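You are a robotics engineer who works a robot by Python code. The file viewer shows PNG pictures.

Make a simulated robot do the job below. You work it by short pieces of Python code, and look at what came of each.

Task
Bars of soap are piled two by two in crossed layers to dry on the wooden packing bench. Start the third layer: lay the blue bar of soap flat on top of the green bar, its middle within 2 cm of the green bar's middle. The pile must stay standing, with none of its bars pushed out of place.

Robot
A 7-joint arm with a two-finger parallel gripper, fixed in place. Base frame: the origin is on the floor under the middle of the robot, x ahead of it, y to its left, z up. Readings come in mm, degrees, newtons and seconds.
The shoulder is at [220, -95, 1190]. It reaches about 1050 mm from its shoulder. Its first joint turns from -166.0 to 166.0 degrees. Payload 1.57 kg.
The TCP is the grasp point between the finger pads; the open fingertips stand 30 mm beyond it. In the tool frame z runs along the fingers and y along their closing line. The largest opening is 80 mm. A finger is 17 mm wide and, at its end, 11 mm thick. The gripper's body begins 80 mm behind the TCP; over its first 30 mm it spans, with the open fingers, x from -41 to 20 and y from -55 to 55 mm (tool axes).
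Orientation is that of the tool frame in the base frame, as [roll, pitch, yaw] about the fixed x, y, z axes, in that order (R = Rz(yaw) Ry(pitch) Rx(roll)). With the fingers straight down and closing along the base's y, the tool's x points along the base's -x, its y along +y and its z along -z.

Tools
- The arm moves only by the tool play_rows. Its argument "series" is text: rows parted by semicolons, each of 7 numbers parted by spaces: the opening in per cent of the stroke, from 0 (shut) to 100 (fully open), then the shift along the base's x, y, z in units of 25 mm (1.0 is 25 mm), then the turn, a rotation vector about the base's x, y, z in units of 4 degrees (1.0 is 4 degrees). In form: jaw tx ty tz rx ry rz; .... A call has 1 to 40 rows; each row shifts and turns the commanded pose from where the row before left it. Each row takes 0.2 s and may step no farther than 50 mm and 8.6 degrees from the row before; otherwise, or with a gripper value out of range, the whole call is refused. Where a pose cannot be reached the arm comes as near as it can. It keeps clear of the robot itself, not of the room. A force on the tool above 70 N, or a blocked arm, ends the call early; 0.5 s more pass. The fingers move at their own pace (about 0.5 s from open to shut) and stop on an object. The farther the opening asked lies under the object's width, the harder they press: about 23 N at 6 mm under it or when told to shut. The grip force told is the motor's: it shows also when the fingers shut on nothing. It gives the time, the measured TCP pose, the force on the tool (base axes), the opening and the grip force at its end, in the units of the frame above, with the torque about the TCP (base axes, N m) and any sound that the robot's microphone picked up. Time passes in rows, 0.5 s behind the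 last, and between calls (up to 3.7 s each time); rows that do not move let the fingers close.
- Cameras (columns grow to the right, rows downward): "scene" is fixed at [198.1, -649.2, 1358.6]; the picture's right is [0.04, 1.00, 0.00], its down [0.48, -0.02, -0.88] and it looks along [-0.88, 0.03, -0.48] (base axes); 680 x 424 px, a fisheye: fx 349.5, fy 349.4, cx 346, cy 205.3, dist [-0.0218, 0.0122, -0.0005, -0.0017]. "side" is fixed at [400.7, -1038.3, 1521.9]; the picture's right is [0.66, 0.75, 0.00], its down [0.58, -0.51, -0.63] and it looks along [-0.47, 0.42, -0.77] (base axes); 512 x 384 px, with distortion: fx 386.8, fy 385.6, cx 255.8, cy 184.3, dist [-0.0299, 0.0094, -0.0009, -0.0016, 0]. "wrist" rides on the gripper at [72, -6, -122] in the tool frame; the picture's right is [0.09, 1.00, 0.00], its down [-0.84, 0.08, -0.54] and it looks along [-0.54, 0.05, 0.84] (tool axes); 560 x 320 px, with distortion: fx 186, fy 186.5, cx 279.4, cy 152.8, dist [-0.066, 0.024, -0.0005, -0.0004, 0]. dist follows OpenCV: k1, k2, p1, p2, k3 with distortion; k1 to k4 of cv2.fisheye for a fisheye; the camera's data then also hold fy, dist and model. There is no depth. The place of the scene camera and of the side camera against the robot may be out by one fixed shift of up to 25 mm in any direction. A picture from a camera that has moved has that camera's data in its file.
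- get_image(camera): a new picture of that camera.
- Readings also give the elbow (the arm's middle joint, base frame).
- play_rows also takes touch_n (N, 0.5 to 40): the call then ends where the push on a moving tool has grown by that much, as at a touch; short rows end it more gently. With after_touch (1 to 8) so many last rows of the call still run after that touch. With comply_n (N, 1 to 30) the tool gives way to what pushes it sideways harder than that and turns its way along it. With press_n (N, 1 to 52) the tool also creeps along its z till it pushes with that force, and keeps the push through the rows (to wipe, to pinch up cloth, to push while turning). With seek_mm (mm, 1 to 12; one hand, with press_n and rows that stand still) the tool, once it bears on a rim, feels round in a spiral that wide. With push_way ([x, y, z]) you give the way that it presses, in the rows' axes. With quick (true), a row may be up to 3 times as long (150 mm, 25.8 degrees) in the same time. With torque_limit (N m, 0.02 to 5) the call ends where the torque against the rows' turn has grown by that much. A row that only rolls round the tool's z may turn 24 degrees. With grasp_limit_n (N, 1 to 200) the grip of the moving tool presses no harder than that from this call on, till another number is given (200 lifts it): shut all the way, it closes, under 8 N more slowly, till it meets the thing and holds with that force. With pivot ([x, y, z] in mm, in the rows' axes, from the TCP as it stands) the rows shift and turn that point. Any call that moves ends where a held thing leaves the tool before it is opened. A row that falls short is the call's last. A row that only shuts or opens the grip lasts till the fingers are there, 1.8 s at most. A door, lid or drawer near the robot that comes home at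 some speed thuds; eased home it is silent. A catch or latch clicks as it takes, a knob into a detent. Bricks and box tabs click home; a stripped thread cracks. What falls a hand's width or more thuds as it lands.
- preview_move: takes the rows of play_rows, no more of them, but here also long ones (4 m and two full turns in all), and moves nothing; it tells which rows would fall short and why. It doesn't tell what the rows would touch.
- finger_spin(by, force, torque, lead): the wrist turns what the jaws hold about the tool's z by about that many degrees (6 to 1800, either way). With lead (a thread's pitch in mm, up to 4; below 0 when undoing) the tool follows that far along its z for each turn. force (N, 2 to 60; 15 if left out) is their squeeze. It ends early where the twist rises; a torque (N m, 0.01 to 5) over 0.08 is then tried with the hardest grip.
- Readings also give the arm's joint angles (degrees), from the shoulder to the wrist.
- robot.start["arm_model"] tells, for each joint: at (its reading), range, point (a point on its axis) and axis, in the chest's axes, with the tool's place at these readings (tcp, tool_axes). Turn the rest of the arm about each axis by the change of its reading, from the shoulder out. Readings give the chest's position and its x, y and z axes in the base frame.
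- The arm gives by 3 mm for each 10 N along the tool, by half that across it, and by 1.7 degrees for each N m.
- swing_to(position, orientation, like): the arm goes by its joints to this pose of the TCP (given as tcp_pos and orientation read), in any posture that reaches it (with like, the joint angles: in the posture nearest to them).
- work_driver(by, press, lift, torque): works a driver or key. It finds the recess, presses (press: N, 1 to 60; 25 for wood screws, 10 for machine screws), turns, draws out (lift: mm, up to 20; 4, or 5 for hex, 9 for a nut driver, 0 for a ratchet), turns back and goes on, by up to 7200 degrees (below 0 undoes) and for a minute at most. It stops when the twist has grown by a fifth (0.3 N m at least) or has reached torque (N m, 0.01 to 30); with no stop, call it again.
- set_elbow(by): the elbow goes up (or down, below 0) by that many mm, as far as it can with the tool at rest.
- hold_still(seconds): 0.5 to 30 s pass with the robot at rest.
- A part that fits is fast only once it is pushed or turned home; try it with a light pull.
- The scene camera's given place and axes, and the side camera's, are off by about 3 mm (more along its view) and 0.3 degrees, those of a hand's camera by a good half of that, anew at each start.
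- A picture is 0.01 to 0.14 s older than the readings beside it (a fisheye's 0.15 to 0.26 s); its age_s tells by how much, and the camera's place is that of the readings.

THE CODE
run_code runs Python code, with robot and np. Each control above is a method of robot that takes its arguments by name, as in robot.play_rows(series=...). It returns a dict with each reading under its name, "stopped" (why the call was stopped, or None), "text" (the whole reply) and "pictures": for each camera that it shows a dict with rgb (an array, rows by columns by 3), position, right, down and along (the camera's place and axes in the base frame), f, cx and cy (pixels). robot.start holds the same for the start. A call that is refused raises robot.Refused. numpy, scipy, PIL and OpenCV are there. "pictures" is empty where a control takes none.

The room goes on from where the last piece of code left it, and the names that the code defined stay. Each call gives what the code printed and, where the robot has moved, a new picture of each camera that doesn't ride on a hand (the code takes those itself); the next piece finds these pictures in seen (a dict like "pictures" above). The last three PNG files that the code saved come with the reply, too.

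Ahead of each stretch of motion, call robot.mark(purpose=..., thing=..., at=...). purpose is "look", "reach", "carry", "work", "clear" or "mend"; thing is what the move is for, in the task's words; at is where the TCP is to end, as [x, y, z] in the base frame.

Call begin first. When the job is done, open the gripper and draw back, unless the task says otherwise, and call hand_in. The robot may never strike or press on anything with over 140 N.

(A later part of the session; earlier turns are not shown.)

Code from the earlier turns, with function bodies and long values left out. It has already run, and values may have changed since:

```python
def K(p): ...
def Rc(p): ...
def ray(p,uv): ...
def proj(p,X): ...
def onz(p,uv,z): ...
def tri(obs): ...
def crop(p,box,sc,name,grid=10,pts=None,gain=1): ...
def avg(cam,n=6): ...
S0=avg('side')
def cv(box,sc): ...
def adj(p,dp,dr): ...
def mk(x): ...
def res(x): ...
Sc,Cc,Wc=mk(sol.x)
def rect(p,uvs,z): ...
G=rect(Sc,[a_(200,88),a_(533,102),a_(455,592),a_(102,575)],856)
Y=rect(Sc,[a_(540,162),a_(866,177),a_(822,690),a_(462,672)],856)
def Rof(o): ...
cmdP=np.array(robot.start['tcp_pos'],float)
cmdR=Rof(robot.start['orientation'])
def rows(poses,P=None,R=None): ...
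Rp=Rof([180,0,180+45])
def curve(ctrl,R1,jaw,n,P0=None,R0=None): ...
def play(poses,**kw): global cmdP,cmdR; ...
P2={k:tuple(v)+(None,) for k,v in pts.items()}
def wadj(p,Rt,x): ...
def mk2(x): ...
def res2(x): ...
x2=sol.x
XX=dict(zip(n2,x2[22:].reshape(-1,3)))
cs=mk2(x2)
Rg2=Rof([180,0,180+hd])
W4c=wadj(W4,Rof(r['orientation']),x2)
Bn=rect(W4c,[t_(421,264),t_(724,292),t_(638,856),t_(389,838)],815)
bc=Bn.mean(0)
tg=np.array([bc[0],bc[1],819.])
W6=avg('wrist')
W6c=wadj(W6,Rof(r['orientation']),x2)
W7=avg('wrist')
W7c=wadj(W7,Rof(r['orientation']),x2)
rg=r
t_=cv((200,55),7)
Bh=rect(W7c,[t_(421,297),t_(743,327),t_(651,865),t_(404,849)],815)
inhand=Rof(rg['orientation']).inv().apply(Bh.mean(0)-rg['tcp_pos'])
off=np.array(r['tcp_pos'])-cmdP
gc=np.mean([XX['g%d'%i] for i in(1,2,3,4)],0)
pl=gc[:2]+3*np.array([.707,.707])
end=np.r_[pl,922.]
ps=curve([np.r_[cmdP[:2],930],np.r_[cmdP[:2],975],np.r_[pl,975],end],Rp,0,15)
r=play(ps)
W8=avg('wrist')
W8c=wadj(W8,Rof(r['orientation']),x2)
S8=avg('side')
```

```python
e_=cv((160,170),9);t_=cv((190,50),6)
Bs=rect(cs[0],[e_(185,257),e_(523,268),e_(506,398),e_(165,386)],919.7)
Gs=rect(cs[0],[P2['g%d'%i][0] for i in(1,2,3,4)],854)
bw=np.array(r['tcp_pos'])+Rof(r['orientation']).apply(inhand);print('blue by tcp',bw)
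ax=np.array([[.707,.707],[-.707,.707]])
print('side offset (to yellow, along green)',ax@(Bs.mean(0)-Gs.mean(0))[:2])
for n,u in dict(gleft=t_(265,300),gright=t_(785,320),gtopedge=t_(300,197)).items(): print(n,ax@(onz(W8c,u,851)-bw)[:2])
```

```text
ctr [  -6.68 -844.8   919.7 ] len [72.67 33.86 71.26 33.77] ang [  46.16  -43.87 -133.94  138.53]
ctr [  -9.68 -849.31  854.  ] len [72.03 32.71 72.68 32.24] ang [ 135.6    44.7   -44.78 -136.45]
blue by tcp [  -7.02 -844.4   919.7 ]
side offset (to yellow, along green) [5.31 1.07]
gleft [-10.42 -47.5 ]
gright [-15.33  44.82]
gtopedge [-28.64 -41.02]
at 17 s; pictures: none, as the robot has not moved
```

```python
p0=cmdP.copy()
dz=[3,8,13,18,22,25]+list(np.arange(26.5,40,1.5))
ps=[(0,p0+np.array([0.3,-1.5,0])*min(1,d/18)-[0,0,d],Rp) for d in dz]
robot.mark(purpose='carry',thing='blue bar of soap',at=[-6.,-845.5,894.])
r=play(ps,touch_n=2.5);print(r['stopped'])
W9=avg('wrist');W9c=wadj(W9,Rof(r['orientation']),x2);S9=avg('side')
crop(W9,(190,50,370,210),6,'a.png',gain=1.5);crop(S9,(160,170,260,280),9,'b.png',gain=1.4,pts=proj(Sc,np.r_[G,Y]))
```

```text
time_s: 18.6
tcp_pos: [-8.2, -847.0, 898.2]
orientation: [-180.0, 0.2, -135.2]
ft_force: [0.1, -0.5, -1.5]
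ft_torque: [0.0, 0.04, 0.0]
finger_gap: 54.6
gripper_force: 23.4
joint angles: [109.9, 73.4, 8.1, 45.8, -28.8, 72.2, -168.1]
elbow: [78.8, -499.9, 1278.1]
joints allow a turn about the tool's z of: [360.0, -10.0]
chest position: [220.8, -2.9, 1189.2]
chest axes: [[1.0, 0.0, -0.0004], [0.0, 1.0, 0.0023], [0.0004, -0.0023, 1.0]]
stopped in row 8: the force on the tool changed by as much as was asked; the commanded pose now lies on the row's line, as far along as the tool got
stopped in row 8: the force on the tool changed by as much as was asked; the commanded pose now lies on the row's line, as far along as the tool got
at 19 s; pictures: scene, side, a.png, b.png
```

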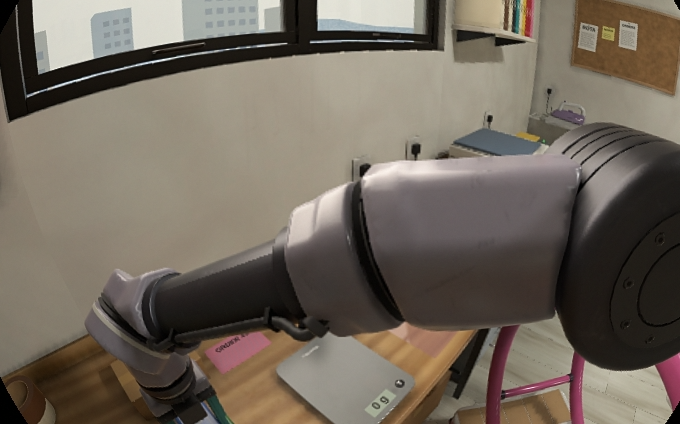

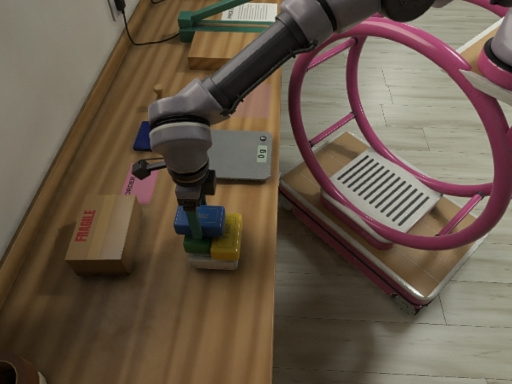

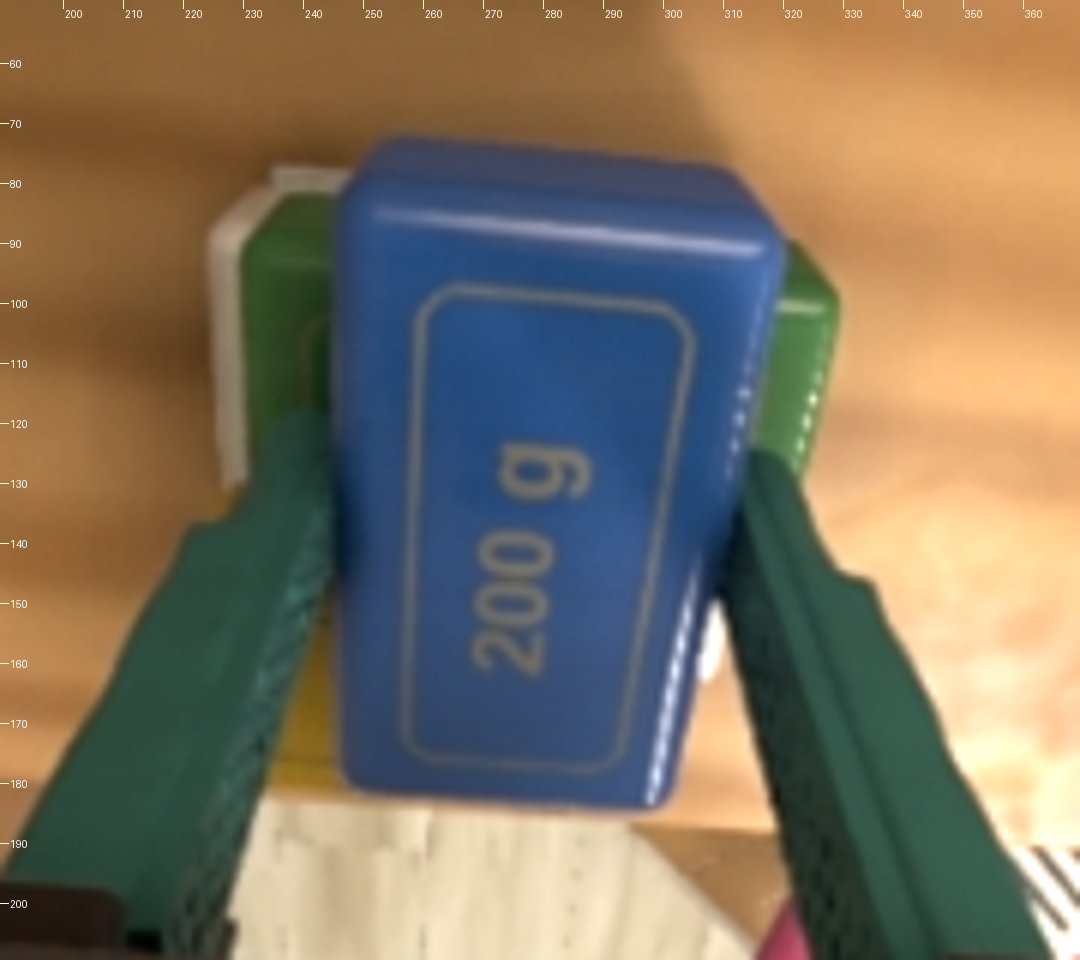

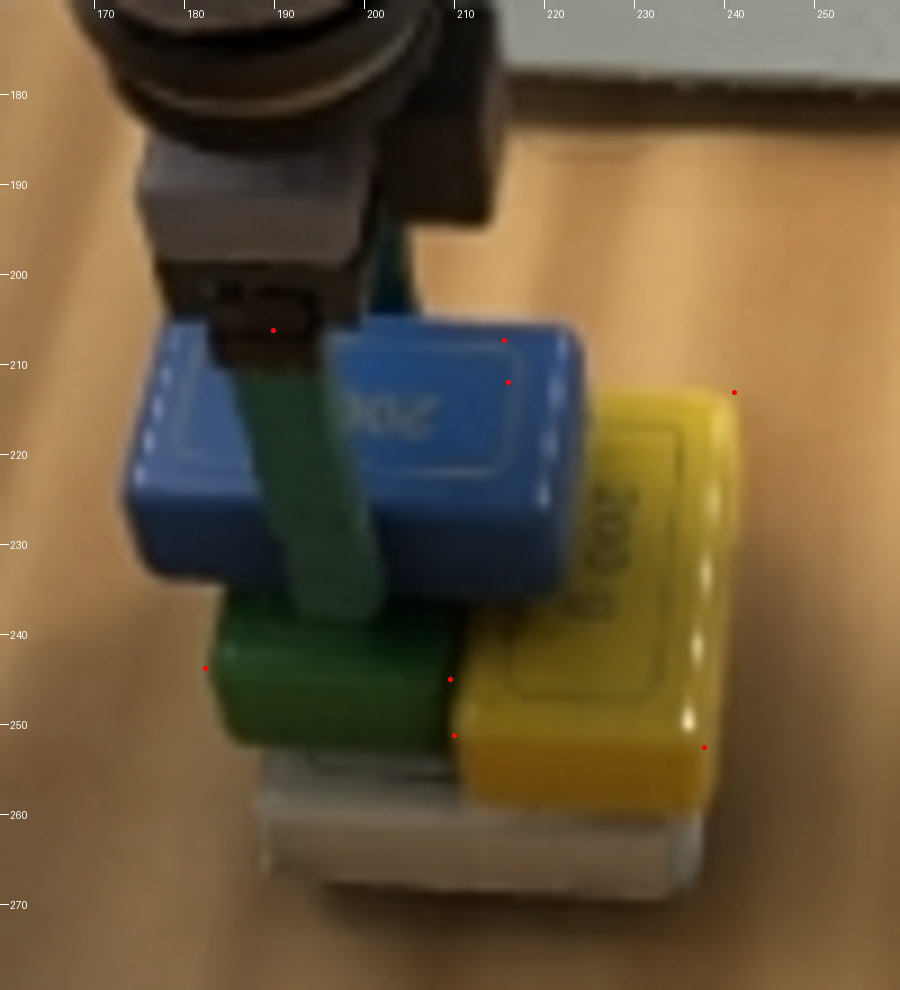

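```python
cmdP=np.array(r['tcp_pos'],float);p0=cmdP.copy()
robot.mark(purpose='carry',thing='blue bar of soap',at=(p0-[0,0,2]).tolist())
r=play([(0,p0-[0,0,d],Rp) for d in(1,2,2,2)]);print(r['stopped'])
```

```text
time_s: 19.6
tcp_pos: [-5.6, -847.4, 898.7]
orientation: [179.9, 0.0, -135.3]
ft_force: [0.1, -1.0, 2.3]
mean force: [0.34, -0.37, 0.79]
ft_torque: [-0.06, 0.07, 0.03]
finger_gap: 54.6
gripper_force: 23.2
joint angles: [109.8, 73.2, 8.1, 46.1, -28.8, 71.8, -167.8]
elbow: [79.9, -500.3, 1279.3]
joints allow a turn about the tool's z of: [360.0, -10.0]
chest position: [220.8, -2.8, 1189.2]
chest axes: [[1.0, 0.0, -0.0004], [0.0, 1.0, 0.0022], [0.0004, -0.0022, 1.0]]
None
at 20 s; pictures: scene, side
```

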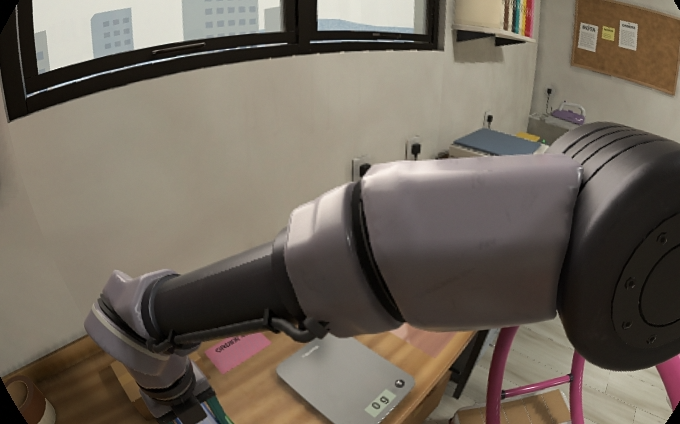

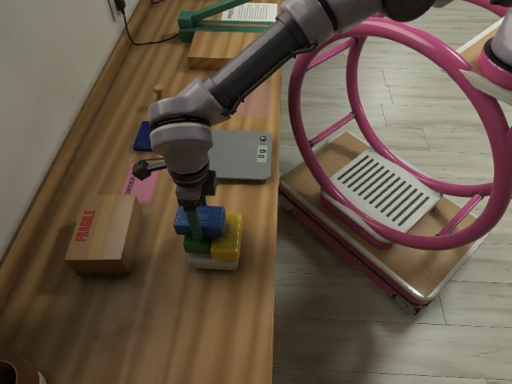

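```python
robot.mark(purpose='clear',thing='blue bar of soap',at=[-6.,-847.,1018.])
r=play([(100,cmdP,cmdR)])
assert r['finger_gap']>75
r=play(curve([cmdP+[0,0,120]],Rp,100,8));print(r['stopped'])
WA=avg('wrist');WAc=wadj(WA,Rof(r['orientation']),x2);SA=avg('side')
crop(WA,(220,35,340,140),9,'a.png',gain=1.4);crop(SA,(160,170,260,280),9,'b.png',gain=1.4,pts=proj(Sc,np.r_[G,Y]));crop(S0,(160,170,260,280),9,'c.png',gain=1.4,pts=proj(Sc,np.r_[G,Y]))
```

```text
time_s: 20.7
tcp_pos: [-6.1, -847.5, 898.5]
orientation: [179.8, 0.2, -135.3]
ft_force: [-0.2, 0.2, -0.5]
mean force: [0.08, 0.08, 0.05]
ft_torque: [-0.01, 0.02, -0.02]
finger_gap: 79.7
gripper_force: 0.0
joint angles: [109.8, 73.5, 8.1, 45.7, -28.9, 72.3, -168.1]
elbow: [78.6, -502.4, 1278.1]
joints allow a turn about the tool's z of: [360.0, -10.0]
chest position: [220.8, -2.9, 1189.2]
chest axes: [[1.0, 0.0, -0.0004], [0.0, 1.0, 0.0022], [0.0004, -0.0022, 1.0]]
time_s: 22.8
tcp_pos: [-6.3, -846.0, 1017.0]
orientation: [179.8, 0.2, -135.2]
ft_force: [0.4, -0.2, -0.8]
ft_torque: [-0.01, 0.02, 0.03]
finger_gap: 79.7
gripper_force: 0.0
joint angles: [109.6, 64.1, 7.3, 47.0, -30.6, 82.1, -172.2]
elbow: [86.6, -481.4, 1342.4]
joints allow a turn about the tool's z of: [360.0, 0.0]
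chest position: [220.8, -2.8, 1189.2]
chest axes: [[1.0, 0.0, -0.0004], [0.0, 1.0, 0.0022], [0.0004, -0.0022, 1.0]]
None
at 23 s; pictures: scene, side, a.png, b.png, c.png
```

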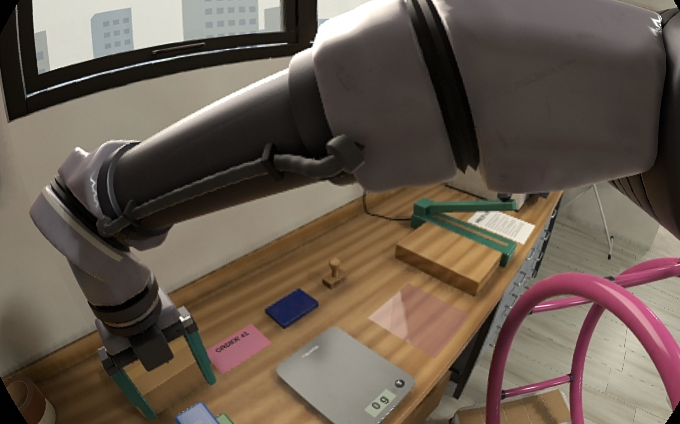

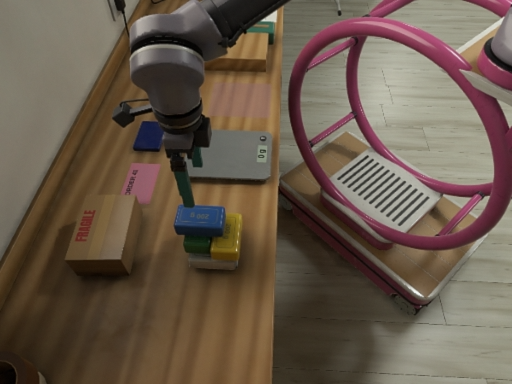

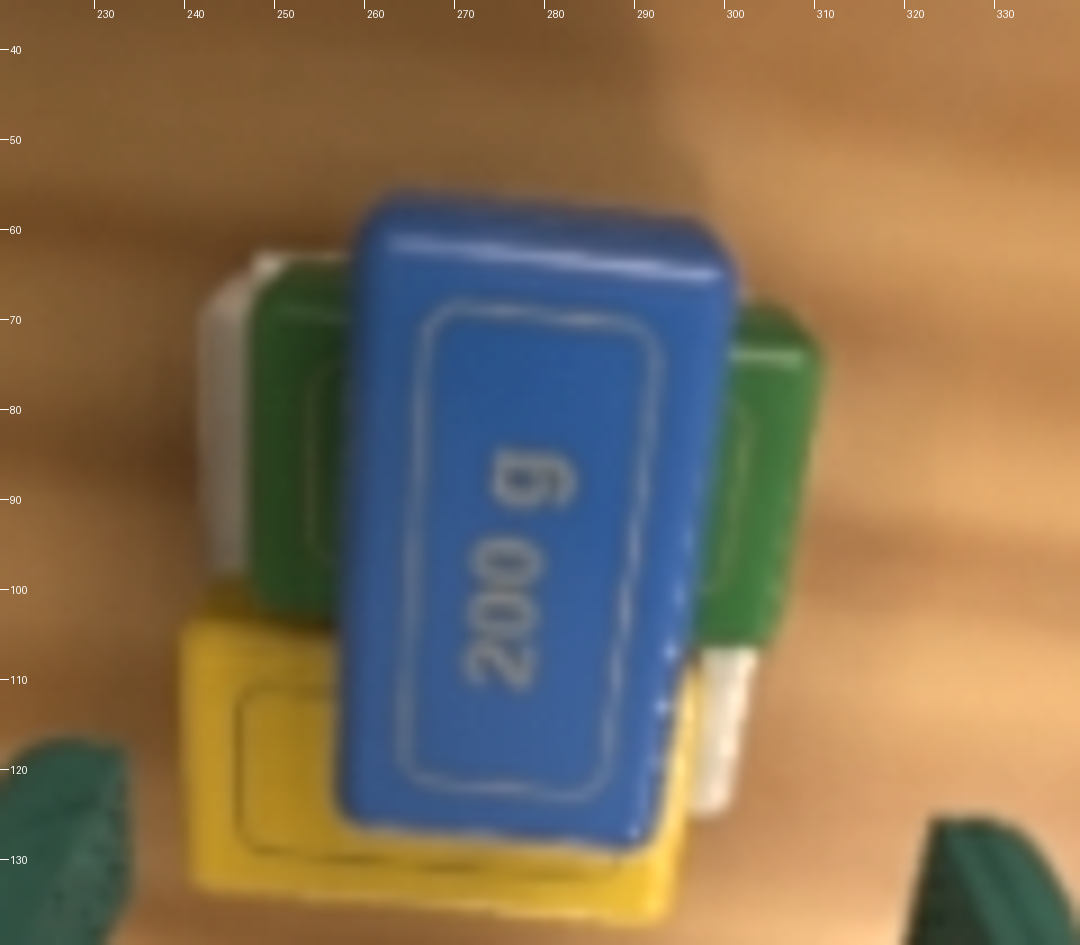

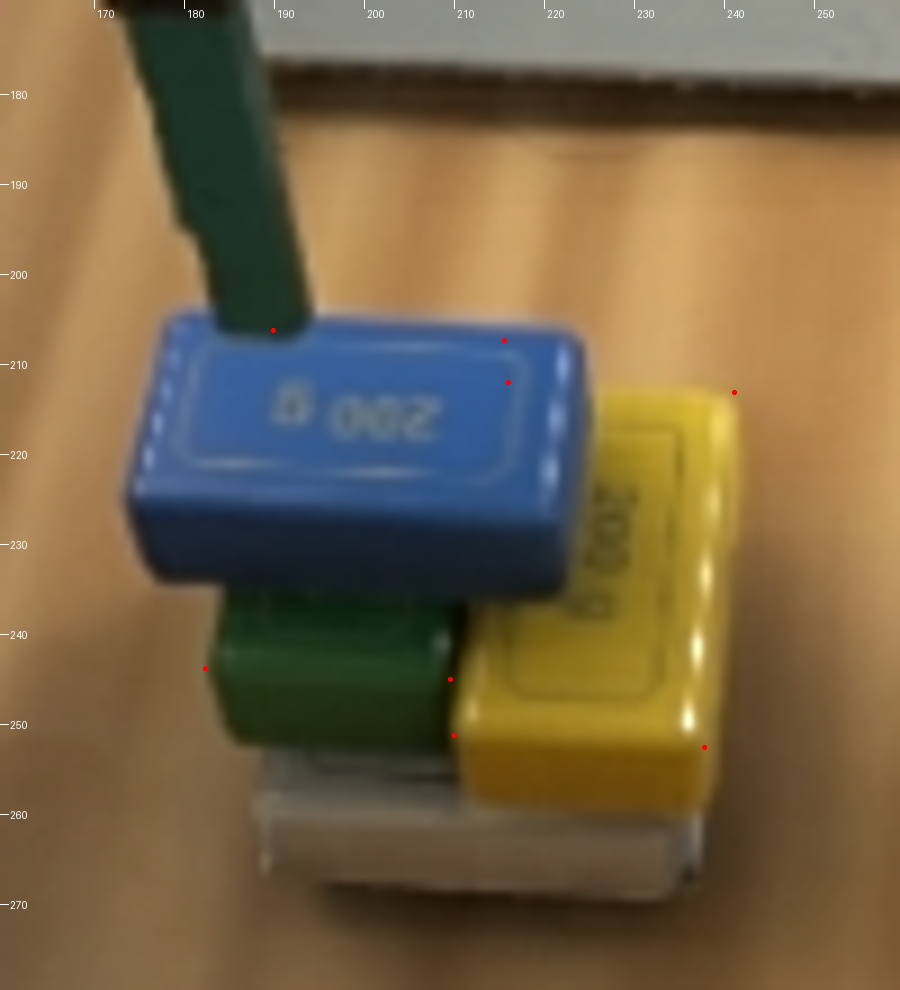

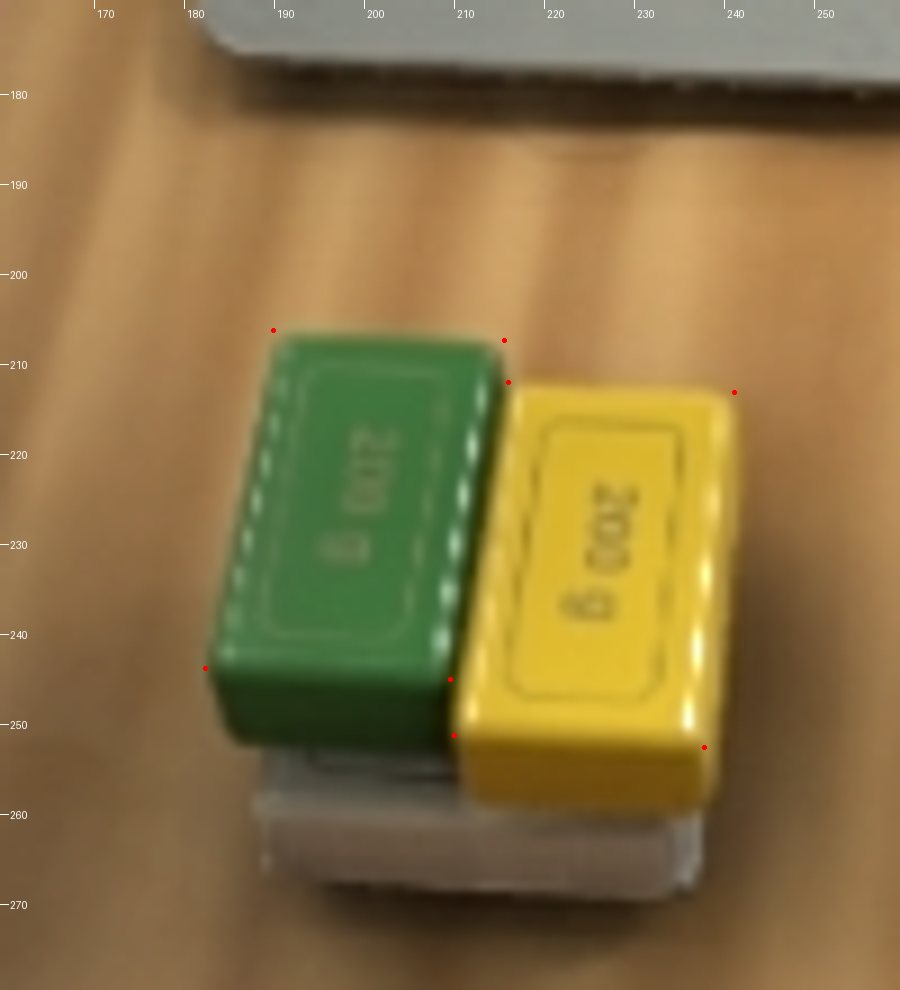

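```python
t_=cv((220,35),9)
su=[e_(195,339),e_(526,351),e_(510,484),e_(175,463)];wu=[t_(660,325),t_(604,799),t_(403,785),t_(426,304)]
Pf=np.array([tri([(cs[0],a),(WAc,b)])[0] for a,b in zip(su,wu)]);print(Pf)
print('offset mm',Pf.mean(0)-gc,np.linalg.norm((Pf.mean(0)-gc)[:2]))
S=avg('side');print(np.abs(S['rgb'][195:275,165:250].astype(float)-SA['rgb'][195:275,165:250]).mean())
```

```text
[[ -43.1 -862.4  893.6]
 [   7.2 -810.7  892.6]
 [  30.9 -833.1  890.1]
 [ -19.9 -884.3  892. ]]
offset mm [ 2.52  1.96 36.83] 3.1921664241201717
0.3458823529411765
at 23 s; pictures: none, as the robot has not moved
```

Request:
hand_in()

```text
Handed in.
```

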